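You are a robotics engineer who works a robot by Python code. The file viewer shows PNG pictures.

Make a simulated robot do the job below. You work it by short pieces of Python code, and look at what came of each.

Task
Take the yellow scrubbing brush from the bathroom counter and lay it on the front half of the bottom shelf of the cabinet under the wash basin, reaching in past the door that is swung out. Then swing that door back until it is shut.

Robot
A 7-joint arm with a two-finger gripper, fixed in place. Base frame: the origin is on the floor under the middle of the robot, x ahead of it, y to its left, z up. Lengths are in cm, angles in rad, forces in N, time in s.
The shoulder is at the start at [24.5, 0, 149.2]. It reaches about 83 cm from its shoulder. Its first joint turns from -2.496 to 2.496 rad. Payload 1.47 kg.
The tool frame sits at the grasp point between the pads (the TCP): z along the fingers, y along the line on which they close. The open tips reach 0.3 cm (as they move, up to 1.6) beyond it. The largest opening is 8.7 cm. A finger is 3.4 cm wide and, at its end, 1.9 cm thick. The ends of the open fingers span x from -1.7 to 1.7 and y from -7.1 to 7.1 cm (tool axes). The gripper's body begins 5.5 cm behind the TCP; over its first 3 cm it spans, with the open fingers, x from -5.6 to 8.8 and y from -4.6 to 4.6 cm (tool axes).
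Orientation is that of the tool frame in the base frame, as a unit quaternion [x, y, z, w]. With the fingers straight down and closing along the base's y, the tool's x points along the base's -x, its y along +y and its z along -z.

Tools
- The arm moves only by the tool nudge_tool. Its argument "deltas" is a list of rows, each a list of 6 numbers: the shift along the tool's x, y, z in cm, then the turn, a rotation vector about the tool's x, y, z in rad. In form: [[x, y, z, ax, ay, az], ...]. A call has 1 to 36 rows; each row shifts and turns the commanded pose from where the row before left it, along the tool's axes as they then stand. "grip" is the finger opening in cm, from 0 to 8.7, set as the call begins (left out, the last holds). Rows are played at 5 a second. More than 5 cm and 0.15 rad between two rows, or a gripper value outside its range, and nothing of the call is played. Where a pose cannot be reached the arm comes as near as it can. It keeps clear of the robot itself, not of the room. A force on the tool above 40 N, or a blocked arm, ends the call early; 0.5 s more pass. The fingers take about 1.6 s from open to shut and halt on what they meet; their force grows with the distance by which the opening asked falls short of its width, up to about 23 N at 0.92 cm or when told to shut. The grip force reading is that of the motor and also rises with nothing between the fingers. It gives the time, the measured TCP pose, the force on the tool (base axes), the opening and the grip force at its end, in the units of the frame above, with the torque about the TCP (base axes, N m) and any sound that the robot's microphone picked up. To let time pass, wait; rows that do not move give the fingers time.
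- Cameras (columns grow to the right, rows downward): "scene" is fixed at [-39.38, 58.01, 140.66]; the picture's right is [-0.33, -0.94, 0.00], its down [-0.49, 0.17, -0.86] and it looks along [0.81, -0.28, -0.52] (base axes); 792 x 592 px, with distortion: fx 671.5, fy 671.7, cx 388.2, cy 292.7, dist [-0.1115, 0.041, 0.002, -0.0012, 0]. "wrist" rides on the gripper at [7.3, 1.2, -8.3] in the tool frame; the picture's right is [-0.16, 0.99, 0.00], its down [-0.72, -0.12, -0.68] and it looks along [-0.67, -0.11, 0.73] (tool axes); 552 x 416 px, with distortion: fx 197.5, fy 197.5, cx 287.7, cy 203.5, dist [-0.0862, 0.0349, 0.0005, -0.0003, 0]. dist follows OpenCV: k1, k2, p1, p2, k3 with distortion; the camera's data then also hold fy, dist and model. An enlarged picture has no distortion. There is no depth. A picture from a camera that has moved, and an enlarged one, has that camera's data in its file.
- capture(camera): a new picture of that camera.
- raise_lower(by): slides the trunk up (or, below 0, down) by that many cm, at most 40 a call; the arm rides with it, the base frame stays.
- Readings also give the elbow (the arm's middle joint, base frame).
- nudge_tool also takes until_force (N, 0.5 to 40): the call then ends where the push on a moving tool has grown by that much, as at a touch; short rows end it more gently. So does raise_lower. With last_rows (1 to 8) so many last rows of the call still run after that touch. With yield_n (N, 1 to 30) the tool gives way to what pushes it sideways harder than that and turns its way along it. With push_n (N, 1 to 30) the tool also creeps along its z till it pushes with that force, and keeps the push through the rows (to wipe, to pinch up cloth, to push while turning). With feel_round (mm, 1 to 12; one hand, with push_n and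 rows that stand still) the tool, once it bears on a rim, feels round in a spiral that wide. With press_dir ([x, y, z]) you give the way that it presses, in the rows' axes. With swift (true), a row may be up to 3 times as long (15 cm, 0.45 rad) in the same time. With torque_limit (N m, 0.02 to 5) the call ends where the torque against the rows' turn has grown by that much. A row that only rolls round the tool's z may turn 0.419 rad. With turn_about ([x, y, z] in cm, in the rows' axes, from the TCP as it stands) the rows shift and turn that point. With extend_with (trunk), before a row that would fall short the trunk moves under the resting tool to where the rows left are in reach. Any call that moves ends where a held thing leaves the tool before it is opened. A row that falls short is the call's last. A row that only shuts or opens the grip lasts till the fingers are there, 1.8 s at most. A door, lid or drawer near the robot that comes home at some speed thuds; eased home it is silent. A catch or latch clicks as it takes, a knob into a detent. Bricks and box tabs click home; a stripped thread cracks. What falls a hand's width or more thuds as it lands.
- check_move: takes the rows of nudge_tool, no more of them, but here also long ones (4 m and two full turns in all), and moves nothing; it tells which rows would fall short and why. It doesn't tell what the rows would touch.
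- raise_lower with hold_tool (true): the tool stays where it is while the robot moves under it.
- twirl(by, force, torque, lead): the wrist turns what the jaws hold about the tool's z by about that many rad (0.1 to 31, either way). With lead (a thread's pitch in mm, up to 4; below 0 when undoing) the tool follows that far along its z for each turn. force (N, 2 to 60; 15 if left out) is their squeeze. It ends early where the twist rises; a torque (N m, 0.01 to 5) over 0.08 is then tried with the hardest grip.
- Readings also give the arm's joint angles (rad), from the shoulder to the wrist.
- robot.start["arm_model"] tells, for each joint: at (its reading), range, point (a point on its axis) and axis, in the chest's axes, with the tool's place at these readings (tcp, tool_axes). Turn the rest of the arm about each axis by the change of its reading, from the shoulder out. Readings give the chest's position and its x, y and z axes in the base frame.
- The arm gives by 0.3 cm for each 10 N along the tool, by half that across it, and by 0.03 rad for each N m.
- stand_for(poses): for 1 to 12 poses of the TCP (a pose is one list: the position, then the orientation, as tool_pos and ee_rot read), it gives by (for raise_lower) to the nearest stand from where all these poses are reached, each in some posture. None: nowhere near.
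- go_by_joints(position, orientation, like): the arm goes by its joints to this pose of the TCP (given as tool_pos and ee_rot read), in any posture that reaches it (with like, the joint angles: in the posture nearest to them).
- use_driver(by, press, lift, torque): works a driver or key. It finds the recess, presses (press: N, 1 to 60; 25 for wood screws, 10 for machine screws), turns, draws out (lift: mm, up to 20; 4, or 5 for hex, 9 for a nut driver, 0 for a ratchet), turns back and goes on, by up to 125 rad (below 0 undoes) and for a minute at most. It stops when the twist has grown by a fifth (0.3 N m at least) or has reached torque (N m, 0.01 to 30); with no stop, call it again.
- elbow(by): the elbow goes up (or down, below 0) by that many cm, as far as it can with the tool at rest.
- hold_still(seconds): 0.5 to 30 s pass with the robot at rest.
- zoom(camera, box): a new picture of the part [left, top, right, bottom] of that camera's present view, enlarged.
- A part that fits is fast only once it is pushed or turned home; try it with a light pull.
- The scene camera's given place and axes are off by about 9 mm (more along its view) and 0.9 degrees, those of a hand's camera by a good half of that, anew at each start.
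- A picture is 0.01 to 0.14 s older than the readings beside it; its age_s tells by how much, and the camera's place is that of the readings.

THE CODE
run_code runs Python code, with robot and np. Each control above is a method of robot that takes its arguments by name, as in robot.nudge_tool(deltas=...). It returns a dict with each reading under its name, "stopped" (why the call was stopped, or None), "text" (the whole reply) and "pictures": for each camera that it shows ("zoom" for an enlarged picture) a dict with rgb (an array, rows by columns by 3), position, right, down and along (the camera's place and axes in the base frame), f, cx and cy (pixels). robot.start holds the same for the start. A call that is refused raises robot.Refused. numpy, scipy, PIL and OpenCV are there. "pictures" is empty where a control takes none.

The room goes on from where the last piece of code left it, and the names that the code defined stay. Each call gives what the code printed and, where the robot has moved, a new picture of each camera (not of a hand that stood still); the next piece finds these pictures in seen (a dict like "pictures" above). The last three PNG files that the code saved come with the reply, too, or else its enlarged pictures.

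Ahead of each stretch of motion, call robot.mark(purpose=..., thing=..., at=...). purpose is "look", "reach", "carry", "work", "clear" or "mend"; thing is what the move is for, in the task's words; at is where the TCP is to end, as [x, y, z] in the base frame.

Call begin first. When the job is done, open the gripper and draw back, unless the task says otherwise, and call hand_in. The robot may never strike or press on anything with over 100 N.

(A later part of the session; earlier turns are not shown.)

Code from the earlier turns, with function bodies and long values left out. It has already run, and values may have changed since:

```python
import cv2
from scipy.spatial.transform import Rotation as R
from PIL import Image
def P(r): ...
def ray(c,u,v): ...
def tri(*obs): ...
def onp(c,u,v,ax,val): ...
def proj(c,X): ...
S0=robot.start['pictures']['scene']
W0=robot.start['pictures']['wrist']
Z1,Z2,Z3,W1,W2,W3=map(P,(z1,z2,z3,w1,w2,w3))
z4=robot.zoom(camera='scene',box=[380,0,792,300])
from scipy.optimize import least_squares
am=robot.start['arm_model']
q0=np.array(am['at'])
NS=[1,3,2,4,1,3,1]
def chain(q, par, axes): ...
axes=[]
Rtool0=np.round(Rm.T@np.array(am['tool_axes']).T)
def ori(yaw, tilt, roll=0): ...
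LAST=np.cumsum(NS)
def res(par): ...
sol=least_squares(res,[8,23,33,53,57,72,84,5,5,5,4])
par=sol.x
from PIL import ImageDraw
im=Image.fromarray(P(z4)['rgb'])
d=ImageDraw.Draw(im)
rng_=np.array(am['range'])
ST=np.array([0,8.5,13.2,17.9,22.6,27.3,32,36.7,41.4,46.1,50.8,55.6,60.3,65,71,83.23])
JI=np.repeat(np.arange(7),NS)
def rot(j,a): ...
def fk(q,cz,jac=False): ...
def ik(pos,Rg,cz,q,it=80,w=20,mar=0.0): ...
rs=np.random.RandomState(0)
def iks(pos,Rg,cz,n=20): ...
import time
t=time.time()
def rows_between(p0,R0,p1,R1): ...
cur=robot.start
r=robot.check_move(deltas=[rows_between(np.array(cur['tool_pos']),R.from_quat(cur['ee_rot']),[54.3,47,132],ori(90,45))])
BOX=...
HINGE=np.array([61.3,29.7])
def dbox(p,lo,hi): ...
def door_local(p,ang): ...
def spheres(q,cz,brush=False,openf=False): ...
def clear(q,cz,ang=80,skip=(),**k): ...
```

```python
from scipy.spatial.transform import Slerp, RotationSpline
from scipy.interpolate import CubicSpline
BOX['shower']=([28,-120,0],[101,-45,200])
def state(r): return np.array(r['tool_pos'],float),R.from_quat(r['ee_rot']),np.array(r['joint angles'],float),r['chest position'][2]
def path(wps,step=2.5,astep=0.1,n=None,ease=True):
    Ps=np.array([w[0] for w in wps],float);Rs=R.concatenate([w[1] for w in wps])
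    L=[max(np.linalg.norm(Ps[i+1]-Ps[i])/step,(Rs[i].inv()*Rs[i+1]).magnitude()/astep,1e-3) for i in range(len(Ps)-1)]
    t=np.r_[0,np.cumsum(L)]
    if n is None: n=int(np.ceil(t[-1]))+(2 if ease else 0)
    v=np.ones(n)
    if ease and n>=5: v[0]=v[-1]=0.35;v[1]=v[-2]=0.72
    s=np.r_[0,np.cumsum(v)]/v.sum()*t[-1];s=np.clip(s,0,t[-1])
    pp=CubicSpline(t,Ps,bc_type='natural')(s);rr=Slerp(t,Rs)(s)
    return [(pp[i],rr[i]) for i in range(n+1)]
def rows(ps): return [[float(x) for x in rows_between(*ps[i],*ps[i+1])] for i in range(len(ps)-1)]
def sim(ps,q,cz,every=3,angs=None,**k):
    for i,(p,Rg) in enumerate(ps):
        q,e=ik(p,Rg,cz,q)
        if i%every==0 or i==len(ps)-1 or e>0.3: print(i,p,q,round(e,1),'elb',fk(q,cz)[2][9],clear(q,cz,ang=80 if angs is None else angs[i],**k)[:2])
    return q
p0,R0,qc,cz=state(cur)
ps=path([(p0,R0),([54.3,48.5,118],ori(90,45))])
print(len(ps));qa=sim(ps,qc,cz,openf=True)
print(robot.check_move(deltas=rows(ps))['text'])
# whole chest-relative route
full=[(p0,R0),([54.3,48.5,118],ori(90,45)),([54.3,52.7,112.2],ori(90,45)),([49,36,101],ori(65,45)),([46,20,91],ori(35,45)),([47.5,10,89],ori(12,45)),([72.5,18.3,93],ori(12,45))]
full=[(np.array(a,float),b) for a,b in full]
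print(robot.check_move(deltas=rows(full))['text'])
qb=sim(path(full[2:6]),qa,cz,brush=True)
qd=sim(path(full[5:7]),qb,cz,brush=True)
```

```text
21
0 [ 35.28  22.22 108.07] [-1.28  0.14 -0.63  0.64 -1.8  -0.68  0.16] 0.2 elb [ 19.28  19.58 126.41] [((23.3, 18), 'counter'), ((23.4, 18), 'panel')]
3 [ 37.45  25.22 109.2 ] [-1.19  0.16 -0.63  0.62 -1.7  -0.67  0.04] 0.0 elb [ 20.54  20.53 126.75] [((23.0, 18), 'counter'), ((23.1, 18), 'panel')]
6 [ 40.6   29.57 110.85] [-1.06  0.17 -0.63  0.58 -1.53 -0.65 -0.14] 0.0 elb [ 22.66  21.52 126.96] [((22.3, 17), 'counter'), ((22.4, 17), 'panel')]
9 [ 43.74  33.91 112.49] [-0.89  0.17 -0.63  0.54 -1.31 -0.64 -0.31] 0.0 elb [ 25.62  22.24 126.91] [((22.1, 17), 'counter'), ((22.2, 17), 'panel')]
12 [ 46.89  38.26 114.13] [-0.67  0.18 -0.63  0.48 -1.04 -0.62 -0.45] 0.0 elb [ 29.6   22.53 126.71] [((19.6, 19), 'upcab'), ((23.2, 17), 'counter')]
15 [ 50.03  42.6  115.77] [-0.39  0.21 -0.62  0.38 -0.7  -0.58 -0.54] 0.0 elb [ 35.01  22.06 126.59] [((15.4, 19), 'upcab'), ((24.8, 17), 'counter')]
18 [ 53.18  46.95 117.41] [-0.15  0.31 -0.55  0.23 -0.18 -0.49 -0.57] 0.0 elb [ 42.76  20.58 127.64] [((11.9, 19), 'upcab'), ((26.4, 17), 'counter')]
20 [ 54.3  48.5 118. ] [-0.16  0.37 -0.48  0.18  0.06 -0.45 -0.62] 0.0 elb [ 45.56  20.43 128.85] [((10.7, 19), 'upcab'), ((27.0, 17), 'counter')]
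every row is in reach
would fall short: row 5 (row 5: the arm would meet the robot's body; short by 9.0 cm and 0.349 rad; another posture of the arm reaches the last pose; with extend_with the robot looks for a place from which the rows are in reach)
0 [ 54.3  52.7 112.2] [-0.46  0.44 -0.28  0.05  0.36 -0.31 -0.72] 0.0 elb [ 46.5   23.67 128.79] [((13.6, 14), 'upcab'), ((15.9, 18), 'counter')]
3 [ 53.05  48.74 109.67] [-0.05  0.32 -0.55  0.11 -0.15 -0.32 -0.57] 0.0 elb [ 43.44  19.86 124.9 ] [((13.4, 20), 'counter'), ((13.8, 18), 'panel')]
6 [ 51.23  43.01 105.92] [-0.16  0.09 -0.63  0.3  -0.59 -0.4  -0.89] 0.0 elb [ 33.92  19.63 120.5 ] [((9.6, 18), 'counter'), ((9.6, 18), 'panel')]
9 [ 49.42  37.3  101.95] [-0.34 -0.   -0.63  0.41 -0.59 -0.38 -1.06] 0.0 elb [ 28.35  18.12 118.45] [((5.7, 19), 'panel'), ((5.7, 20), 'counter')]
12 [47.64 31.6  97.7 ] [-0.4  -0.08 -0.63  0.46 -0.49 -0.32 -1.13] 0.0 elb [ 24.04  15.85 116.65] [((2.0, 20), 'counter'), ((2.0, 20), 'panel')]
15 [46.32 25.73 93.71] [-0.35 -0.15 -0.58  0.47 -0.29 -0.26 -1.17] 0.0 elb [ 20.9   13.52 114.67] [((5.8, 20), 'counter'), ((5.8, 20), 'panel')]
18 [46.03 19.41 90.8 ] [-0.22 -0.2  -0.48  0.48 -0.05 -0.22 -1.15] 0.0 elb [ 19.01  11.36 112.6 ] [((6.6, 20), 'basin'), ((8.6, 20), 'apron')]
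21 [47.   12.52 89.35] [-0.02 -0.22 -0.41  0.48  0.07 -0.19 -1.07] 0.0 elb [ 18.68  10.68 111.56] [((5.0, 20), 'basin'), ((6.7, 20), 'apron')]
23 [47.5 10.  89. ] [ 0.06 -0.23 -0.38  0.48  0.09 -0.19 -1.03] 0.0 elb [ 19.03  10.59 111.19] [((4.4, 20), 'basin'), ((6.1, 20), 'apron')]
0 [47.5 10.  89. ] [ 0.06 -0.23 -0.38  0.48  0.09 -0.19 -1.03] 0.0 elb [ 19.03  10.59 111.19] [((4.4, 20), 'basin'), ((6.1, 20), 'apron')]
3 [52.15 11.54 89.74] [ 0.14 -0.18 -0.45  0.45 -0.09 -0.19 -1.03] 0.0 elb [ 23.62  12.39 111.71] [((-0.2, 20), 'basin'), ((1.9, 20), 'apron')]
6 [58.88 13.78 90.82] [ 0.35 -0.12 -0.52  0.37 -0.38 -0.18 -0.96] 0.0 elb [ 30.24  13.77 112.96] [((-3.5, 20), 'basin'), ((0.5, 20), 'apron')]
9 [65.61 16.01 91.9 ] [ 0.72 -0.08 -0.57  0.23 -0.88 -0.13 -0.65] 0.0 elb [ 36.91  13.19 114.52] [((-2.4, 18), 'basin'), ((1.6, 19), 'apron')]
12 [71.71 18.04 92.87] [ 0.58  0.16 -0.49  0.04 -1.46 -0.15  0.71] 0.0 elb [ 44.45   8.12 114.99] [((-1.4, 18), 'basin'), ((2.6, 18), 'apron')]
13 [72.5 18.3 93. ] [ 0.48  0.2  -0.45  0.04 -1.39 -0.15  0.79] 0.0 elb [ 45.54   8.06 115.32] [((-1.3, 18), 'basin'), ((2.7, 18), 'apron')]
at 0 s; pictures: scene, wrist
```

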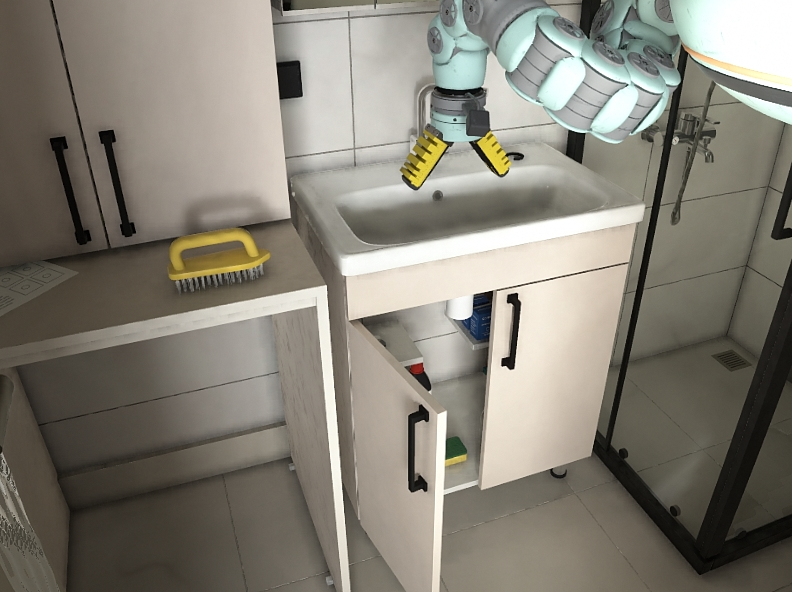

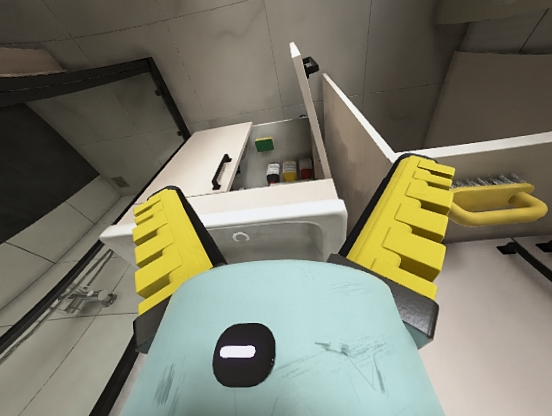

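```python
def chk(wps):
    wps=[(np.array(a,float),b) for a,b in wps]
    return robot.check_move(deltas=rows(wps))['text'][:130]
head=[(p0,R0),([54.3,48.5,118],ori(90,45)),([54.3,52.7,112.2],ori(90,45))]
for ze,tl,ye in [(85,45,10),(80,45,10),(75,45,10),(80,30,10),(75,30,10),(80,45,14),(85,45,14),(85,60,12)]:
    print(ze,tl,ye,chk(head+[([50,38,104],ori(65,45)),([48,22,ze+8],ori(40,tl)),([48,ye,ze],ori(22,tl)),([60,14,ze+3],ori(17,45)),([72.5,18.3,93],ori(12,45))]))
```

```text
85 45 10 every row is in reach
80 45 10 every row is in reach
75 45 10 every row is in reach
80 30 10 every row is in reach
75 30 10 every row is in reach
80 45 14 every row is in reach
85 45 14 every row is in reach
85 60 12 every row is in reach
at 0 s; pictures: scene, wrist
```

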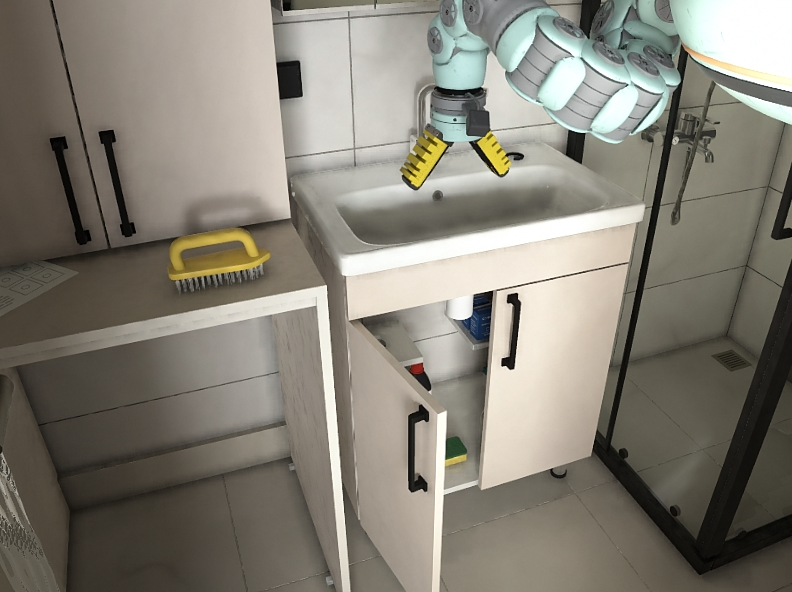

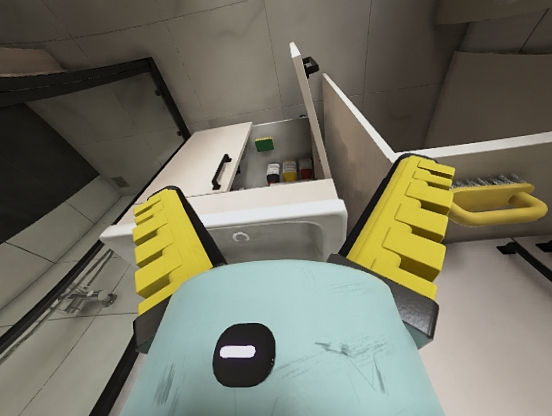

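```python
def show(r):
    print({k:r[k] for k in ('stopped','t','tool_pos','ee_rot','force','wrist_torque','opening','grip_force','joint angles','elbow','chest position')})
    extra=[k for k in r if k not in robot.start and k!='text']
    for k in extra: print(k,r[k])
ps=path([(p0,R0),(np.array([54.3,47.5,118.5]),ori(90,45))],step=3,astep=0.11)
print(robot.check_move(deltas=rows(ps))['text'])
robot.mark(purpose='reach',thing='yellow scrubbing brush',at=[54.3,53.3,96.2])
cur=robot.nudge_tool(deltas=rows(ps),grip=6.5);show(cur);WA=cur['pictures']['wrist']
if cur['stopped'] is None:
    cur=robot.raise_lower(by=-16);show(cur)
```

```text
every row is in reach
{'stopped': None, 't': 4.1, 'tool_pos': [54.55, 47.59, 118.48], 'ee_rot': [-0.654, 0.654, 0.27, 0.269], 'force': [0.0, 0.3, 0.3], 'wrist_torque': [0.02, 0.01, 0.0], 'opening': 6.62, 'grip_force': 3.1, 'joint angles': [-0.155, 0.354, -0.489, 0.206, 0.028, -0.476, -0.642], 'elbow': [45.4, 20.25, 128.39], 'chest position': [-0.06, 0.05, 140.67]}
joints allow a turn about the tool's z of [3.665, -2.443]
Traceback (most recent call last):
  File "code12", line 9, in <module>
    cur=robot.nudge_tool(deltas=rows(ps),grip=6.5);show(cur);WA=cur['pictures']['wrist']
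                                                                ~~~~~~~~~~~~~~~^^^^^^^^^
KeyError: 'wrist'
at 4 s; pictures: scene, wrist
```

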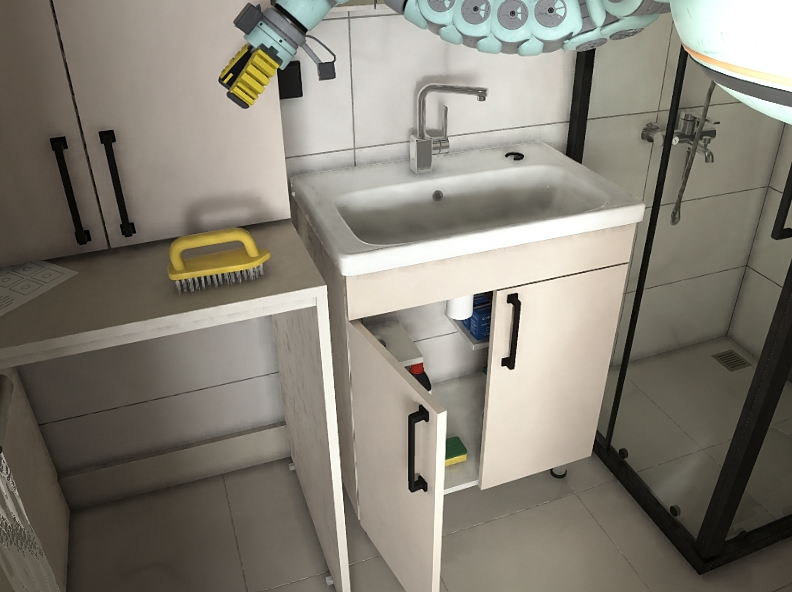

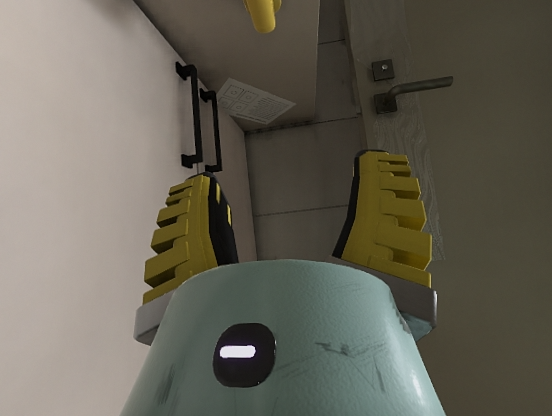

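```python
WA=seen['wrist'];SA=seen['scene']
cur=robot.raise_lower(by=-16);show(cur)
wb=robot.zoom(camera='wrist',box=[200,30,340,170]);WB=P(wb);print({a:b for a,b in WB.items() if a!='rgb'})
sb=robot.zoom(camera='scene',box=[150,110,370,310]);SB=P(sb)
```

```text
{'stopped': None, 't': 7.1, 'tool_pos': [54.57, 47.53, 102.53], 'ee_rot': [-0.653, 0.654, 0.27, 0.27], 'force': [0.3, 0.9, 0.2], 'wrist_torque': [0.0, -0.02, -0.01], 'opening': 6.62, 'grip_force': 2.7, 'joint angles': [-0.152, 0.354, -0.49, 0.206, 0.024, -0.475, -0.642], 'elbow': [45.19, 20.05, 112.54], 'chest position': [0.03, -0.03, 124.75]}
{'position': array([ 53.46,  36.53, 103.37]), 'right': array([-0.99,  0.11,  0.11]), 'down': array([0.12, 0.03, 0.99]), 'along': array([ 0.11,  0.99, -0.05]), 'f': 550.5, 'cx': 327.9, 'cy': 510.7, 'age_s': 0.038}
at 7 s; pictures: scene, wrist, 042_zoom.png, 043_zoom.png
```

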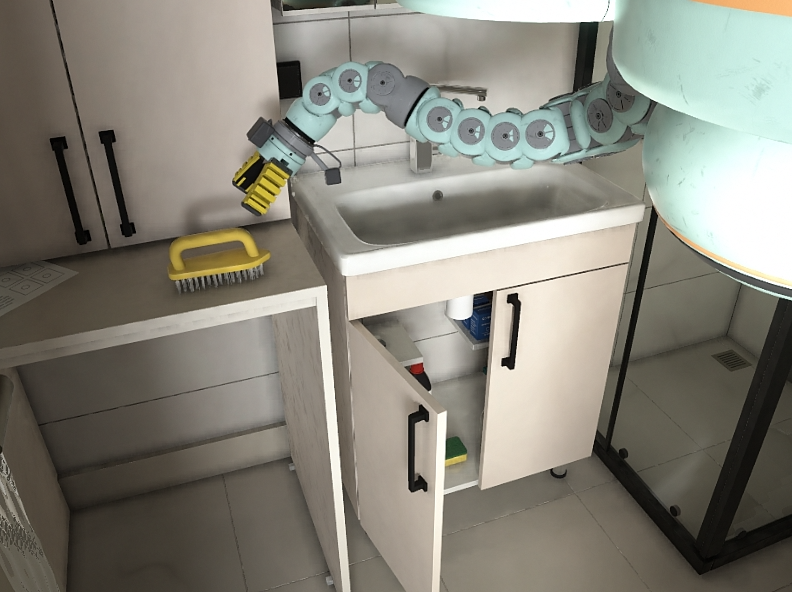

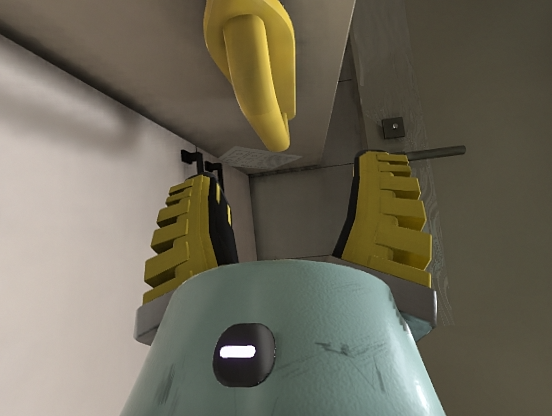

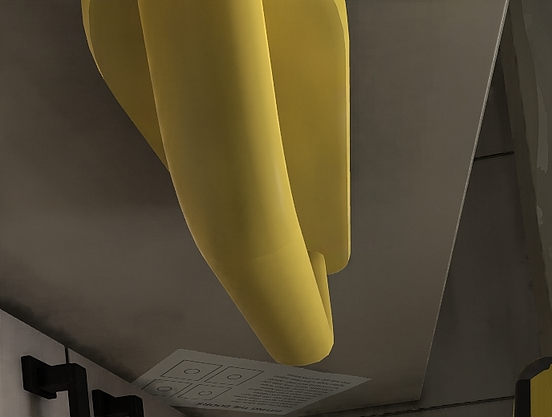

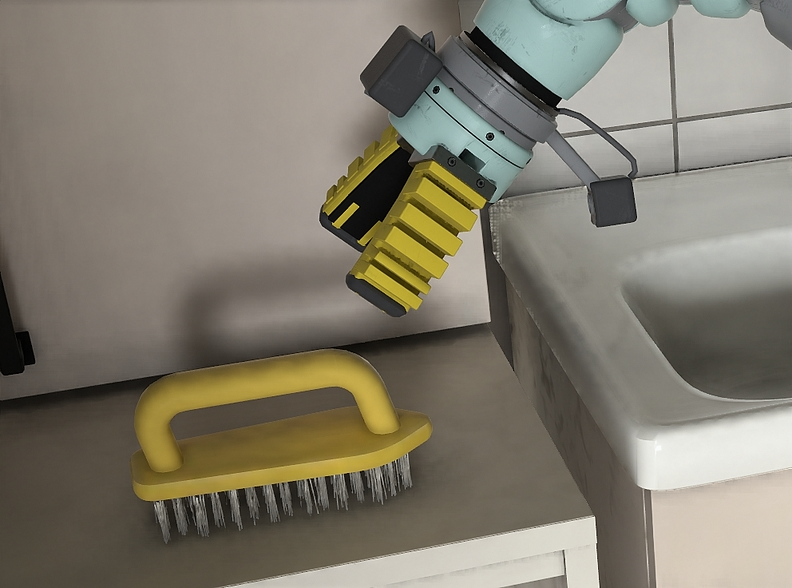

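```python
SB0=seen['scene'];WB0=seen['wrist']
for z in (96.2,):
    print('handle L',[onp(WB,u,v,2,z) for u,v in [(205,260),(240,310),(270,355)]])
    print('handle R',[onp(WB,u,v,2,z) for u,v in [(305,245),(320,295),(332,338)]])
print('body',[onp(WB,u,v,2,92.4) for u,v in [(350,100),(350,262),(330,274),(100,70),(160,160)]])
print('counter edge',[onp(WB,u,v,2,89) for u,v in [(505,5),(460,230),(421,400)]])
print('tcp in wrist',proj(WB0,cur['tool_pos']),'in scene',proj(SB,cur['tool_pos']))
print('paper corner',tri((WA,296,104),(WB,371,379)),tri((WA,296,104),(WB,371,379),(S0,79,273)),onp(S0,79,273,2,89))
print('counter far corner',tri((WA,314,120),(WB,421,401)))
st=robot.zoom(camera='scene',box=[380,0,660,120]);ST_=P(st)
st2=robot.zoom(camera='scene',box=[560,0,792,310]);ST2=P(st2)
for u,v in [(400,1),(420,12),(470,19),(540,22),(610,21)]:
    p,d=ray(SB0,u,v);print(d,[onp(SB0,u,v,2,z) for z in (129,131,133.2)])
```

```text
handle L [array([57.22, 49.57, 96.2 ]), array([57.2 , 52.72, 96.2 ]), array([57.23, 57.07, 96.2 ])]
handle R [array([54.71, 49.67, 96.2 ]), array([54.7 , 52.57, 96.2 ]), array([54.73, 56.26, 96.2 ])]
body [array([53.19, 50.16, 92.4 ]), array([53.8 , 58.49, 92.4 ]), array([54.7 , 59.23, 92.4 ]), array([58.69, 47.89, 92.4 ]), array([58.6 , 50.95, 92.4 ])]
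counter edge [array([48.52, 52.08, 89.  ]), array([48.3 , 63.93, 89.  ]), array([ 48.21, 100.07,  89.  ])]
tcp in wrist [[288.45 197.61]] in scene [[360.5  248.37]]
paper corner (array([53.56, 91.84, 88.04]), [0.03, 0.03]) (array([53.43, 73.76, 95.03]), [2.84, 1.91, 1.1]) [64.07 74.61 89.  ]
counter far corner (array([ 48.03, 103.34,  88.38]), [0.07, 0.07])
[ 0.93 -0.34 -0.12] [array([ 49.41,  25.4 , 129.  ]), array([ 34.18,  30.99, 131.  ]), array([ 17.43,  37.15, 133.2 ])]
[ 0.92 -0.37 -0.14] [array([ 39.1 ,  26.64, 129.  ]), array([ 25.64,  32.02, 131.  ]), array([ 10.83,  37.94, 133.2 ])]
[ 0.89 -0.43 -0.14] [array([ 32.44,  23.22, 129.  ]), array([ 20.12,  29.19, 131.  ]), array([  6.57,  35.75, 133.2 ])]
[ 0.84 -0.52 -0.14] [array([ 28.63,  16.42, 129.  ]), array([ 16.96,  23.56, 131.  ]), array([  4.13,  31.4 , 133.2 ])]
[ 0.79 -0.59 -0.14] [array([ 27.73,   7.69, 129.  ]), array([ 16.22,  16.32, 131.  ]), array([  3.56,  25.82, 133.2 ])]
at 7 s; pictures: 045_zoom.png, 046_zoom.png
```

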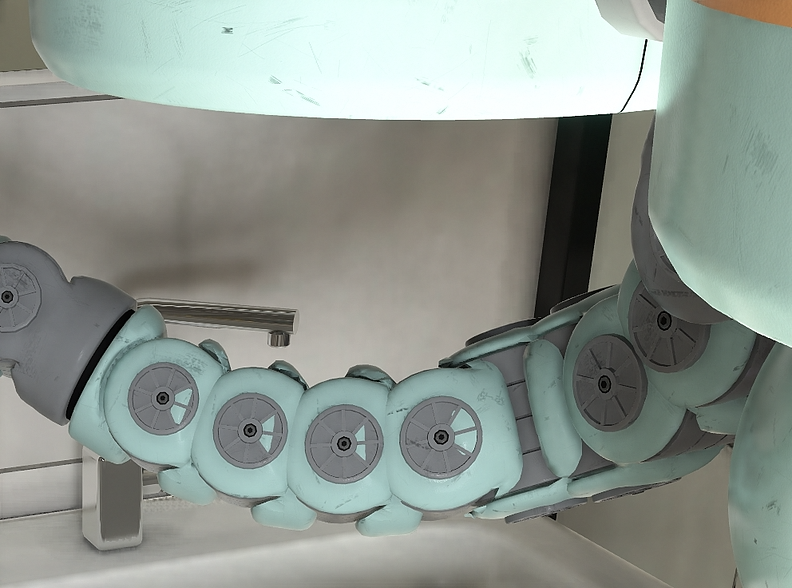

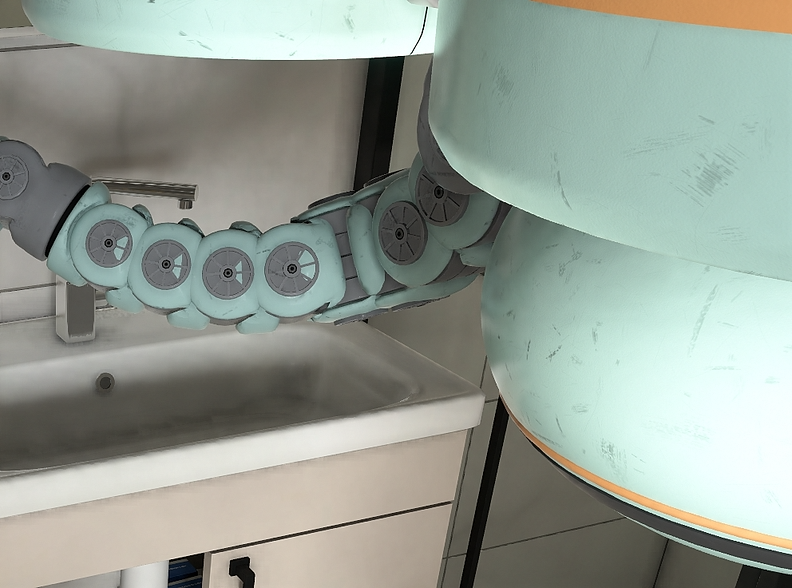

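```python
def crop(c,box,s,name):
    im=Image.fromarray(c['rgb']).crop(box);im=im.resize((im.width*s,im.height*s),Image.BICUBIC);im.save(name)
wf=robot.zoom(camera='wrist',box=[160,110,420,280]);WF=P(wf)
p,Rt,qc,cz=state(cur)
im=Image.fromarray(WF['rgb']).resize((1104,834),Image.BICUBIC);d=ImageDraw.Draw(im)
for y in (-3.3,0,3.3):
  for x in (-1.7,0,1.7):
    u,v=proj(WF,p+Rt.apply([x,y,0]))[0]*2;d.ellipse([u-3,v-3,u+3,v+3],fill='red')
im.save('a.png')
crop(WA,(160,0,340,180),5,'b.png')
sh=robot.zoom(camera='scene',box=[0,115,200,325]);SH=P(sh);Image.fromarray(SH['rgb']).save('c.png')
```

```text
at 7 s; pictures: a.png, b.png, c.png
```

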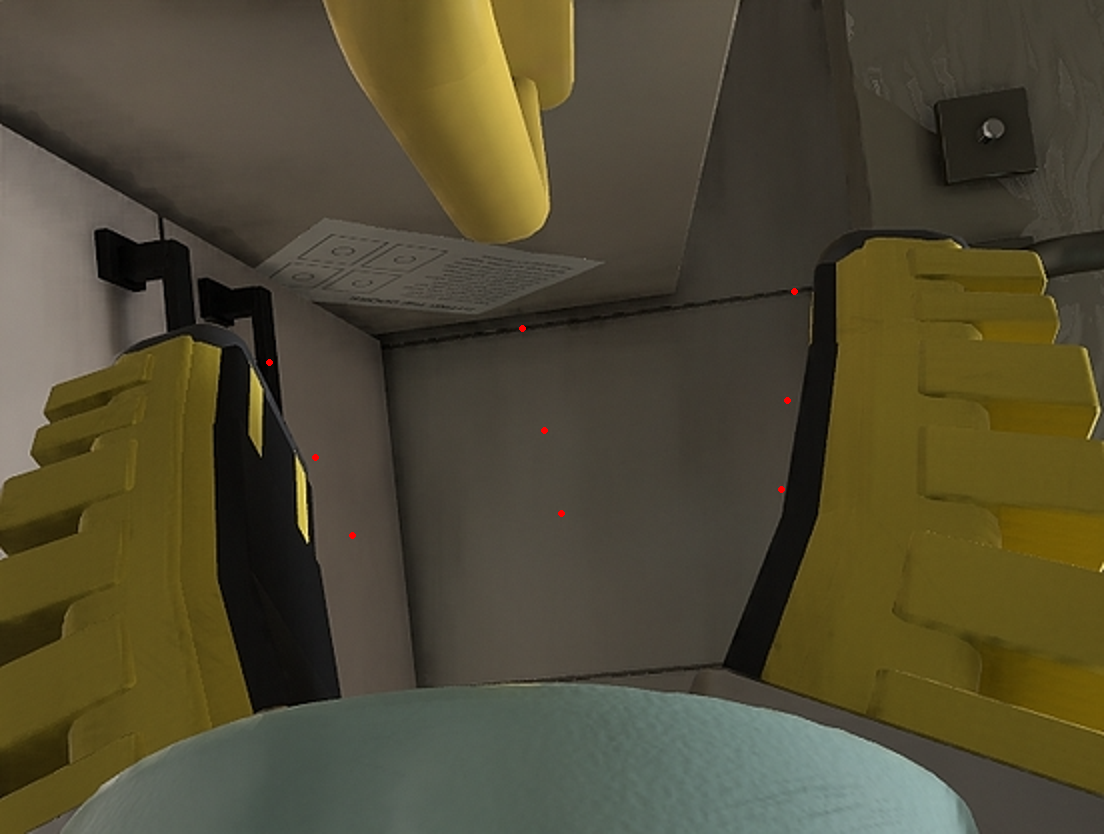

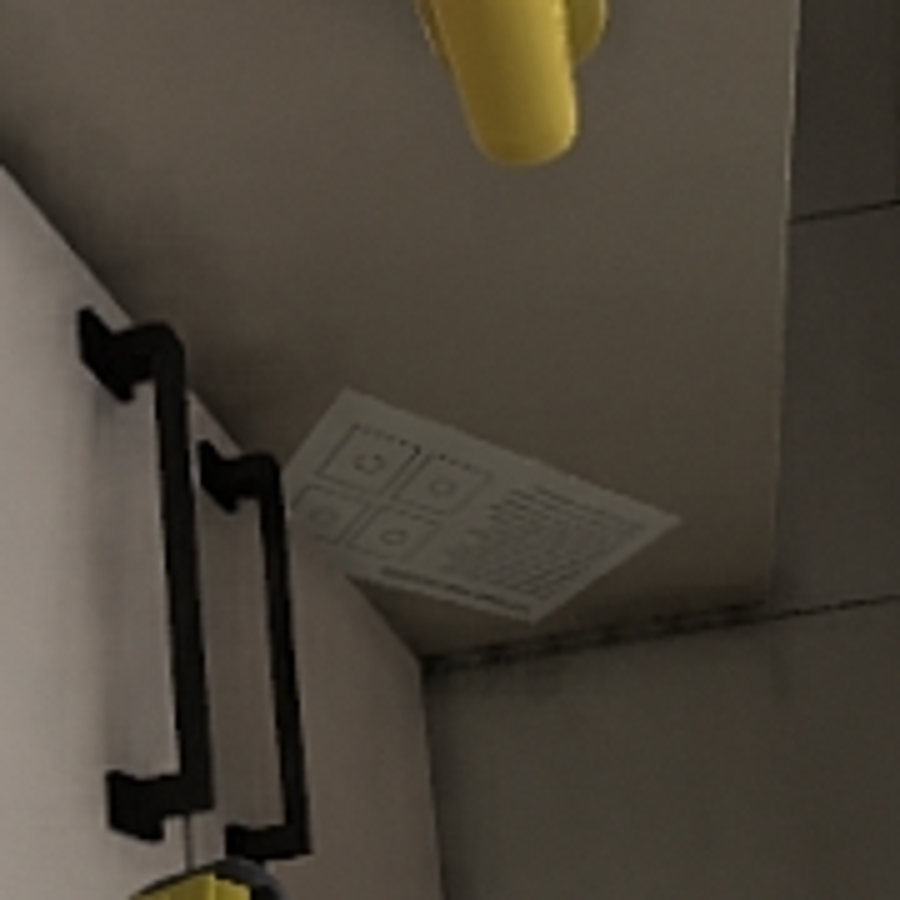

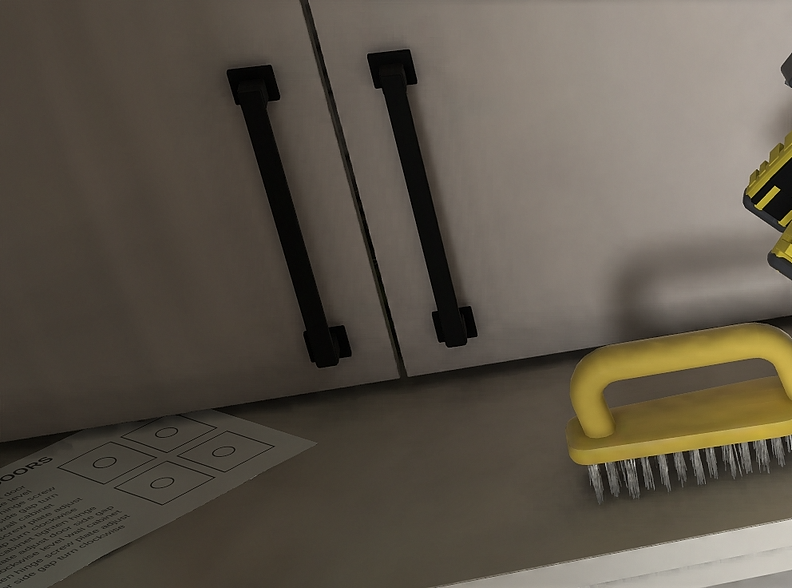

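```python
def wa(u,v): return (WA,160+u/5-.5,v/5-.5)
def wff(u,v): return (WF,u/2-.25,v/2-.25)
FE={'paperA':[(SH,317,442),wa(347,387),wff(325,218),(W2,492,300)],
'c1':[(SH,224,451),wa(370,463),wff(343,250)],'c2':[(SH,163,482),wa(442,487),wff(405,258)],
'paperB':[wa(681,520),wff(605,261)],'gap':[(SH,403,377),wa(190,393),wff(160,217),(W2,355,373)],
'dto':[(Z3,327,68),(W3,237,108)],'dti':[(Z3,352,60),(W3,203,122)],'rdb':[(Z3,450,285),(W1,135,99)],
'spFR':[(Z3,410,176),(W1,148,185)],'spBR':[(Z3,384,130),(W1,159,233)],'upsh':[(Z2,367,340),(W1,213,378)],'cc':[(S0,326,286),(W0,393,160)]}
CAL=np.zeros(12)
def adj(c,cal=None):
    cal=CAL if cal is None else cal
    k=cal[:6] if c['position'][0]<-30 else cal[6:12]
    M=np.array([c['right'],c['down'],c['along']]).T
    M2=M@R.from_rotvec(k[3:]).as_matrix();o=dict(c)
    o['position']=np.array(c['position'])+M@k[:3];o['right'],o['down'],o['along']=M2.T;return o
names=list(FE);X0=np.array([tri(*FE[n])[0] for n in names])
qB,czB=qc.copy(),cz
ptsB=fk(qB,czB)[2]+np.array([0.09,-0.06,0])
def axis_of(q,j):
    Rm=np.eye(3)
    for k in range(j): Rm=Rm@rot(k,q[k]*NS[k])
    return Rm@axes[j]
DISC=[(6,3,0,441,437),(7,3,0,344,443),(8,3,0,250,430),(9,3,0,163,398),(11,5,1,8,297),(3,1,2,604,384),(2,1,2,664,321)]
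def resb(x):
    cal=x[:12];hw=x[12:15];X=x[15:].reshape(-1,3);r=[]
    for n,Xi in zip(names,X):
        for c,u,v in FE[n]:
            s=1.0 if 'dist' in c else 1.5
            r+=list((proj(adj(c,cal),Xi)[0]-[u,v])/s)
    for i,j,h,u,v in DISC: r+=list((proj(adj(ST_,cal),ptsB[i]-hw[h]*axis_of(qB,j))[0]-[u,v])/5)
    r+=list(cal/np.array([.6,.6,.9,.01,.01,.01,.3,.3,.4,.006,.006,.006]))+list((hw-4.5)/1.0)
    return np.array(r)
sol=least_squares(resb,np.r_[np.zeros(12),[4.5]*3,X0.ravel()],loss='soft_l1');CAL=sol.x[:12]
print(CAL[:3],np.degrees(CAL[3:6]),CAL[6:9],np.degrees(CAL[9:]),sol.x[12:15]);print(sol.fun)
for n,Xi in zip(names,sol.x[15:].reshape(-1,3)): print(n,Xi)
a=adj
print('brush foot',tri((a(Z1),150,345),(a(W2),390,216)),'bristle',tri((a(Z1),153,463),(a(W2),360,150)))
# handle axis: x from the wrist view, z from the scene view
for z in (95,95.5,96,96.5):
    print(z,(onp(a(WB),240,310,2,z)+onp(a(WB),320,295,2,z))/2,onp(a(Z1),185,209,2,z),onp(a(Z1),430,170,2,z))
```

```text
[-0.22  0.32 -2.52] [-0.26 -0.08  1.29] [0.02 0.13 0.13] [-0.06  0.03  0.05] [4.6  4.36 5.17]
[ 0.12  0.25 -0.37  0.62  0.45 -0.1  -0.05  0.21  0.02  0.01 -0.35  0.18
  0.25 -0.1   0.06  0.07 -0.08  0.32  0.03 -0.03  0.15 -0.02 -0.11  0.01
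 -0.45 -0.48 -6.29 -7.79  2.12  0.03 -0.11  0.   -0.29 -0.04 -0.24 -0.07
 -0.11 -0.01 -0.09 -0.02 -0.09  0.   -0.12 -0.02  0.21  0.    0.28  0.06
 -0.04 -0.   -0.05 -0.01  0.18  0.04  0.31  0.12  0.21  0.2   0.2   0.23
  0.12  0.08  0.15  0.15  0.16  0.06  0.05 -0.02 -0.07 -0.11 -0.1   0.06
  0.26 -0.09 -0.36  0.53 -2.8  -0.45 -0.13  2.26  0.07  0.42  0.34 -0.16
  0.09  0.15  0.1  -0.14  0.67]
paperA [67.49 76.32 88.14]
c1 [68.54 81.68 88.11]
c2 [65.73 84.79 88.14]
paperB [53.51 91.83 88.16]
gap [73.29 71.21 88.93]
dto [32.54 25.46 69.76]
dti [32.84 23.75 69.57]
rdb [63.79 -1.48  9.37]
spFR [72.77 -1.58 14.6 ]
spBR [79.81 -2.17 13.96]
upsh [87.6   5.09 37.18]
cc [47.56 38.4  88.  ]
brush foot (array([54.84, 59.94, 91.68]), [0.04, 0.04]) bristle (array([53.41, 60.57, 88.18]), [0.01, 0.01])
95 [56.41 55.81 95.  ] [57.25 58.03 95.  ] [57.12 50.2  95.  ]
95.5 [56.24 54.68 95.5 ] [56.19 58.04 95.5 ] [56.06 50.3  95.5 ]
96 [56.07 53.55 96.  ] [55.14 58.05 96.  ] [55.01 50.39 96.  ]
96.5 [55.89 52.43 96.5 ] [54.08 58.06 96.5 ] [53.95 50.48 96.5 ]
at 7 s; pictures: none, as the robot has not moved
```

```python
FE['gap']=[(SH,403,377),wa(190,393),(W2,355,373)]
X0=sol.x[15:].reshape(-1,3)
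def extra(cal,X):
    A=lambda c:adj(c,cal);D=dict(zip(names,X));r=[]
    L=np.array([onp(A(c),u,v,2,0) for c,u,v in [(Z3,345,416),(Z3,718,297),(Z3,80,498),(W1,0,78),(W1,265,34),(W1,355,19),(W3,163,325),(W3,487,267)]])
    k=np.polyfit(L[:,1],L[:,0],1);r+=list((np.polyval(k,L[:,1])-L[:,0])/0.25)
    L2=np.array([onp(A(c),u,v,2,0) for c,u,v in [(Z3,337,535),(Z3,360,588),(W1,260,0),(W1,274,90),(W3,109,0)]])
    y=L2[:,1]+k[0]*L2[:,0];r+=list((y-y.mean())/0.25)
    zt=D['dto'][2];zb=D['rdb'][2]
    r+=list((proj(A(Z2),[*D['rdb'][:2],zt])[0]-[655,82])/3)
    r+=list((proj(A(W3),[*D['dto'][:2],zb])[0]-[208,53])/1.5)
    tr=onp(A(S0),628,264,2,zt);br=onp(A(Z3),765,190,2,zb);r+=list((tr-br)[:2]/0.5)
    r+=[(D['spFR'][2]-D['spBR'][2])/0.4,(D['cc'][2]-D['paperA'][2])/0.3]
    return np.array(r),L,L2,tr,br
def resc(x): return np.r_[resb(x),extra(x[:12],x[15:].reshape(-1,3))[0]]
sol=least_squares(resc,sol.x,loss='soft_l1');CAL=sol.x[:12]
print(CAL[:3],np.degrees(CAL[3:6]),CAL[6:9],np.degrees(CAL[9:]))
for n,Xi in zip(names,sol.x[15:].reshape(-1,3)): print(n,Xi)
print(extra(CAL,sol.x[15:].reshape(-1,3)))
for z in (95,95.5,96):
    print(z,(onp(a(WB),240,310,2,z)+onp(a(WB),320,295,2,z))/2,onp(a(Z1),185,209,2,z),onp(a(Z1),430,170,2,z))
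print('body top', [onp(a(Z1),u,v,2,91.6) for u,v in [(95,320),(96,355),(112,367),(490,312),(595,256),(590,248),(470,234),(180,290)]])
```

```text
[-0.16  0.61 -2.49] [-0.1  -0.08  1.15] [-0.03  0.15  0.12] [0.14 0.06 0.04]
paperA [67.39 76.31 88.07]
c1 [68.56 81.67 87.95]
c2 [65.74 84.78 87.96]
paperB [53.5  91.65 88.03]
gap [73.02 71.15 88.91]
dto [32.38 25.43 69.9 ]
dti [32.66 23.74 69.75]
rdb [62.8  -1.01 11.03]
spFR [71.86 -1.22 15.87]
spBR [78.44 -1.6  15.77]
upsh [86.3   5.52 38.45]
cc [47.41 38.37 88.04]
(array([ 0.19, -0.06, -0.62,  0.6 , -0.24, -0.49, -0.22,  0.84, -0.27,
        0.56,  0.41, -0.07, -0.63,  0.21,  0.17,  0.17, -0.27, -0.3 ,
        0.64,  0.25, -0.1 ]), array([[ 61.05,   9.69,   0.  ],
       [ 61.09, -29.54,   0.  ],
       [ 61.27,  34.71,   0.  ],
       [ 60.93, -20.59,   0.  ],
       [ 61.16,  15.34,   0.  ],
       [ 61.23,  27.02,   0.  ],
       [ 61.16,  15.12,   0.  ],
       [ 60.92,  60.24,   0.  ]]), array([[50.13, 15.26,  0.  ],
       [44.92, 15.47,  0.  ],
       [57.13, 15.42,  0.  ],
       [68.29, 15.3 ,  0.  ],
       [26.54, 15.18,  0.  ]]), array([ 62.56, -33.81,  69.9 ]), array([ 62.71, -34.13,  11.03]))
95 [56.43 55.66 95.  ] [57.03 58.01 95.  ] [56.96 50.19 95.  ]
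95.5 [56.26 54.54 95.5 ] [55.97 58.03 95.5 ] [55.89 50.29 95.5 ]
96 [56.08 53.43 96.  ] [54.91 58.04 96.  ] [54.83 50.38 96.  ]
body top [array([57.08, 61.43, 91.6 ]), array([54.65, 61.56, 91.6 ]), array([53.65, 61.14, 91.6 ]), array([52.87, 49.34, 91.6 ]), array([55.51, 45.39, 91.6 ]), array([56.15, 45.44, 91.6 ]), array([58.69, 49.04, 91.6 ]), array([58.19, 58.65, 91.6 ])]
at 7 s; pictures: none, as the robot has not moved
```

```python
p,Rt,qc,cz=state(cur)
G=np.array([56.15,53.9,95.4])
ps=path([(p,Rt),(np.array([55.9,51,99.2]),ori(89.8,45)),(G,ori(89.6,45))],step=2.0)
sim(ps,qc,cz,openf=True)
t=robot.check_move(deltas=rows(ps))['text'];print(t)
if t.startswith('every'):
    robot.mark(purpose='reach',thing='yellow scrubbing brush',at=[float(x) for x in G])
    cur=robot.nudge_tool(deltas=rows(ps));show(cur)
    if cur['stopped'] is None and np.linalg.norm(np.array(cur['tool_pos'])-G)<0.6 and np.linalg.norm(cur['force'])<3:
        cur=robot.nudge_tool(deltas=[[0]*6],grip=0);show(cur)
sg=robot.zoom(camera='scene',box=[140,150,340,310]);SG=P(sg)
```

```text
0 [ 54.57  47.53 102.53] [-0.15  0.36 -0.49  0.2   0.03 -0.47 -0.64] 0.0 elb [ 45.33  20.09 112.64] [((10.4, 19), 'upcab'), ((11.5, 17), 'counter')]
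3 [55.7  50.3  99.95] [-0.3   0.42 -0.37  0.11  0.25 -0.38 -0.66] 0.0 elb [ 47.22  21.56 113.46] [((9.0, 17), 'counter'), ((9.1, 15), 'panel')]
6 [56.15 53.51 95.95] [-0.89  0.49  0.02 -0.01  0.65 -0.29 -1.  ] 0.0 elb [ 46.51  26.06 114.78] [((5.0, 17), 'counter'), ((5.4, 15), 'panel')]
7 [56.15 53.9  95.4 ] [-0.9   0.49  0.02 -0.02  0.65 -0.28 -1.  ] 0.4 elb [ 46.27  26.16 114.39] [((4.5, 17), 'counter'), ((5.0, 15), 'panel')]
would fall short: row 7 (row 7: the arm can't take that pose from this posture; short by 0.6 cm and 0.0 rad; the last pose is in reach with the trunk moved by -5.0 cm; with extend_with the robot looks for a place from which the rows are in reach)
at 7 s; pictures: scene, wrist, 050_zoom.png
```

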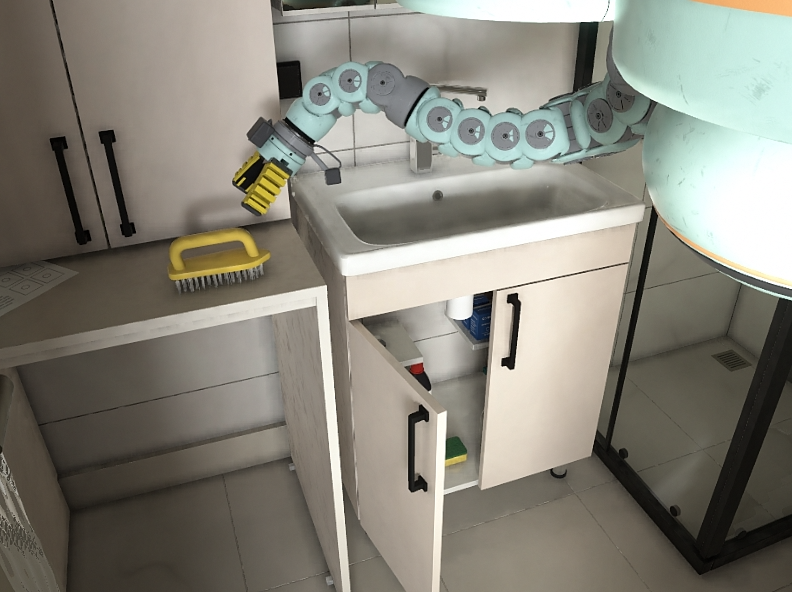

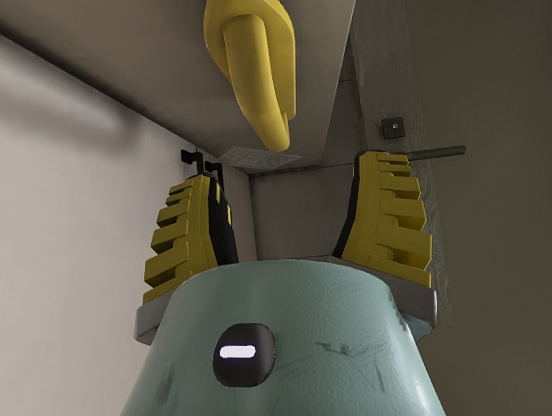

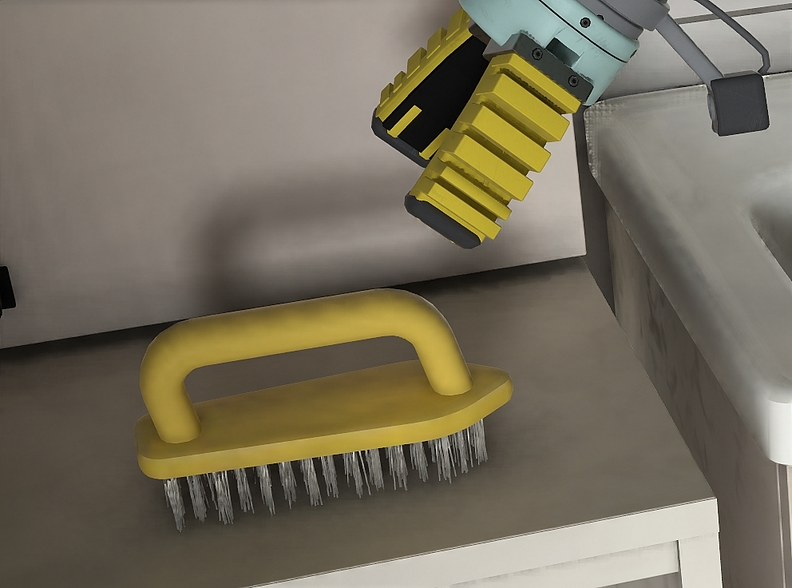

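```python
ps=path([(p,Rt),(G+[0,0,5],ori(89.6,45))],step=2.2)
sim(ps,qc,cz,openf=True)
t=robot.check_move(deltas=rows(ps))['text'];print(t)
if t.startswith('every'):
    robot.mark(purpose='reach',thing='yellow scrubbing brush',at=[float(x) for x in G])
    cur=robot.nudge_tool(deltas=rows(ps));show(cur)
    if cur['stopped'] is None and np.linalg.norm((np.array(cur['tool_pos'])-G)[:2])<0.7:
        cur=robot.raise_lower(by=float(G[2]-cur['tool_pos'][2]));show(cur)
        if cur['stopped'] is None and np.linalg.norm(np.array(cur['tool_pos'])-G)<0.7 and np.linalg.norm(cur['force'])<3:
            cur=robot.nudge_tool(deltas=[[0]*6],grip=0);show(cur)
sg=robot.zoom(camera='scene',box=[140,150,340,310]);SG=P(sg)
```

```text
0 [ 54.57  47.53 102.53] [-0.15  0.36 -0.49  0.2   0.03 -0.47 -0.64] 0.0 elb [ 45.33  20.09 112.64] [((10.4, 19), 'upcab'), ((11.5, 17), 'counter')]
3 [ 55.36  50.72 101.47] [-0.3   0.43 -0.37  0.12  0.25 -0.39 -0.62] 0.0 elb [ 47.14  21.89 114.42] [((9.6, 19), 'upcab'), ((10.5, 17), 'counter')]
6 [ 56.15  53.9  100.4 ] [-0.67  0.5  -0.14  0.01  0.51 -0.32 -0.79] 0.0 elb [ 47.33  25.39 116.96] [((8.9, 19), 'upcab'), ((9.4, 17), 'counter')]
every row is in reach
{'stopped': None, 't': 8.9, 'tool_pos': [56.11, 54.04, 100.4], 'ee_rot': [-0.65, 0.656, 0.272, 0.272], 'force': [-0.5, -0.3, 1.0], 'wrist_torque': [-0.02, 0.02, 0.02], 'opening': 6.62, 'grip_force': 2.7, 'joint angles': [-0.658, 0.506, -0.143, 0.009, 0.524, -0.314, -0.801], 'elbow': [47.52, 25.39, 116.88], 'chest position': [0.03, -0.02, 124.75]}
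joints allow a turn about the tool's z of [4.014, -2.094]
{'stopped': None, 't': 10.1, 'tool_pos': [56.14, 53.88, 95.38], 'ee_rot': [-0.65, 0.655, 0.272, 0.272], 'force': [0.3, 0.8, -0.3], 'wrist_torque': [0.01, 0.02, 0.02], 'opening': 6.62, 'grip_force': 3.0, 'joint angles': [-0.651, 0.506, -0.148, 0.01, 0.518, -0.314, -0.796], 'elbow': [47.76, 25.33, 111.98], 'chest position': [-0.04, 0.03, 119.73]}
{'stopped': None, 't': 11.4, 'tool_pos': [56.23, 53.96, 95.36], 'ee_rot': [-0.65, 0.655, 0.273, 0.273], 'force': [-0.4, -0.3, 2.1], 'wrist_torque': [0.03, 0.03, -0.05], 'opening': 1.71, 'grip_force': 27.7, 'joint angles': [-0.651, 0.506, -0.147, 0.01, 0.52, -0.316, -0.796], 'elbow': [47.76, 25.33, 111.98], 'chest position': [-0.04, 0.03, 119.75]}
mean force [-0.42, -0.34, 0.55]
joints allow a turn about the tool's z of [4.014, -2.094]
at 11 s; pictures: scene, wrist, 056_zoom.png
```

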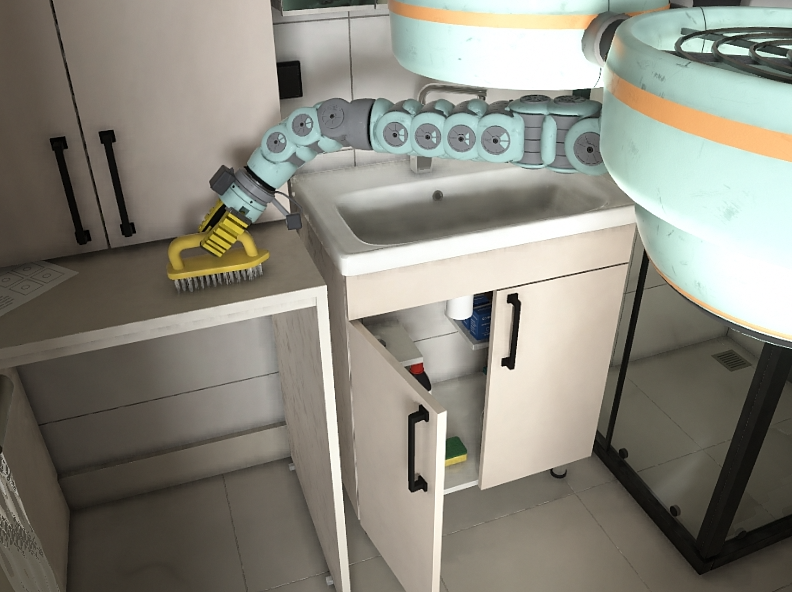

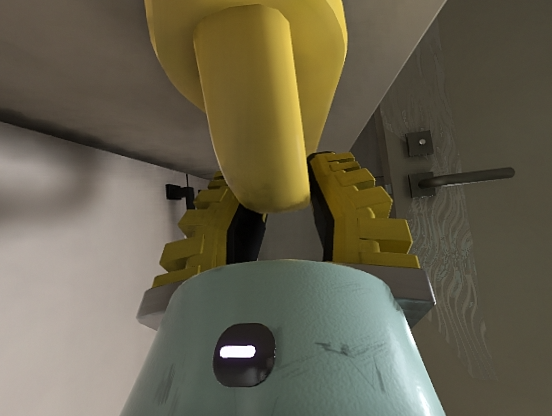

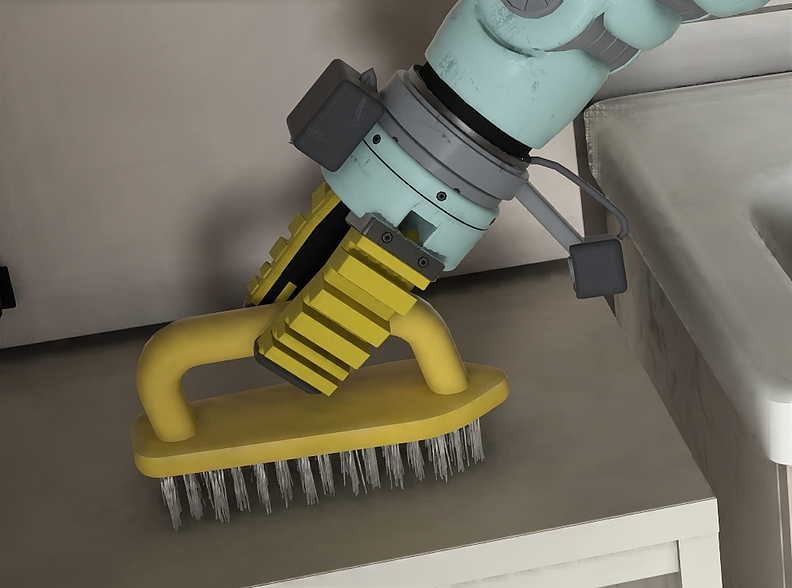

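```python
SC0=seen['scene'];WC0=seen['wrist']
zs=12.9
A=adj
print('shelf front edge',onp(A(W1),137,120,2,zs),onp(A(W1),378,82,2,zs),onp(A(Z3),345,284,2,zs),onp(A(Z3),442,255,2,zs))
print('shelf left side',onp(A(W1),385,130,2,zs),onp(A(W1),398,270,2,zs))
print('sponge top',[onp(A(W1),u,v,2,15.85) for u,v in [(148,185),(220,174),(230,222),(159,233)]])
print('sponge bottom',[onp(A(W1),u,v,2,zs) for u,v in [(150,176),(220,166)]],onp(A(Z3),408,199,2,zs))
print('bottles',[onp(A(W1),u,v,2,zs) for u,v in [(228,277),(294,267),(362,258)]])
print('shelf back', onp(A(Z2),400,443,2,zs),onp(A(Z2),600,395,2,zs))
print('door hinge top', onp(A(Z2),78,197,2,69.85),onp(A(Z2),115,196,2,69.85),onp(A(W1),448,348,2,69.85),onp(A(W1),476,345,2,69.85))
print('apron bottom', onp(A(Z2),78,195,0,62.7),onp(A(Z2),640,80,0,62.7))
print('rdoor top', onp(A(Z2),641,81,2,69.85),onp(A(Z2),655,82,2,69.85))
print('side panel', onp(A(W3),322,187,2,0),onp(A(W3),336,185,2,0))
print('handle', tri((A(Z3),245,72),(A(W3),310,172)), tri((A(Z3),262,83),(A(W3),306,150)),tri((A(Z3),250,290),(A(W3),275,114)))
print('basin front left',tri((A(S0),342,262),(A(W0),345,205)),'right',tri((A(S0),645,206),(A(W0),101,237)))
up=dict(A(SC0));up['position']=up['position']+[0,0,5]
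print('duct seam at cz124.75',tri((A(ST_),622,111),(up,594,89)))
for u,v in [(391,10),(668,5)]:
    o,d=ray(A(SC0),u,v);print(o,np.degrees(np.arctan2(d[1],d[0])))
sd=robot.zoom(camera='scene',box=[380,0,700,140])
```

```text
shelf front edge [64.73 -1.02 12.9 ] [64.92 28.61 12.9 ] [64.61  8.48 12.9 ] [64.63 -1.07 12.9 ]
shelf left side [70.8  28.97 12.9 ] [90.73 29.17 12.9 ]
sponge top [array([71.8 , -1.23, 15.85]), array([71.83,  8.03, 15.85]), array([78.4 ,  7.93, 15.85]), array([78.45, -1.59, 15.85])]
sponge bottom [array([71.94, -1.37, 12.9 ]), array([72.07,  7.8 , 12.9 ])] [71.97 -1.18 12.9 ]
bottles [array([88.04,  5.48, 12.9 ]), array([87.95, 14.89, 12.9 ]), array([88.05, 24.39, 12.9 ])]
shelf back [104.78  -5.02  12.9 ] [104.65 -22.19  12.9 ]
door hinge top [63.47 30.74 69.85] [62.88 28.99 69.85] [63.01 28.99 69.85] [63.06 30.87 69.85]
apron bottom [62.7  30.94 70.49] [62.7  -0.   70.33]
rdoor top [63.29 -0.4  69.85] [62.93 -1.04 69.85]
side panel [48.12 38.27  0.  ] [48.19 40.05  0.  ]
handle (array([35.82, 29.06, 67.92]), [0.01, 0.01]) (array([34.71, 28.69, 67.96]), [0.25, 0.25]) (array([34.85, 28.95, 50.77]), [0.17, 0.17])
basin front left (array([60.92, 31.82, 83.97]), [0.32, 0.32]) right (array([ 62.35, -35.45,  83.85]), [0.07, 0.07])
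duct seam at cz124.75 (array([  0.74,  27.44, 133.68]), [0.0, 0.0])
[-41.64  58.97 141.42] -19.832289239841042
[-41.64  58.97 141.42] -41.40862634454927
at 11 s; pictures: 058_zoom.png
```

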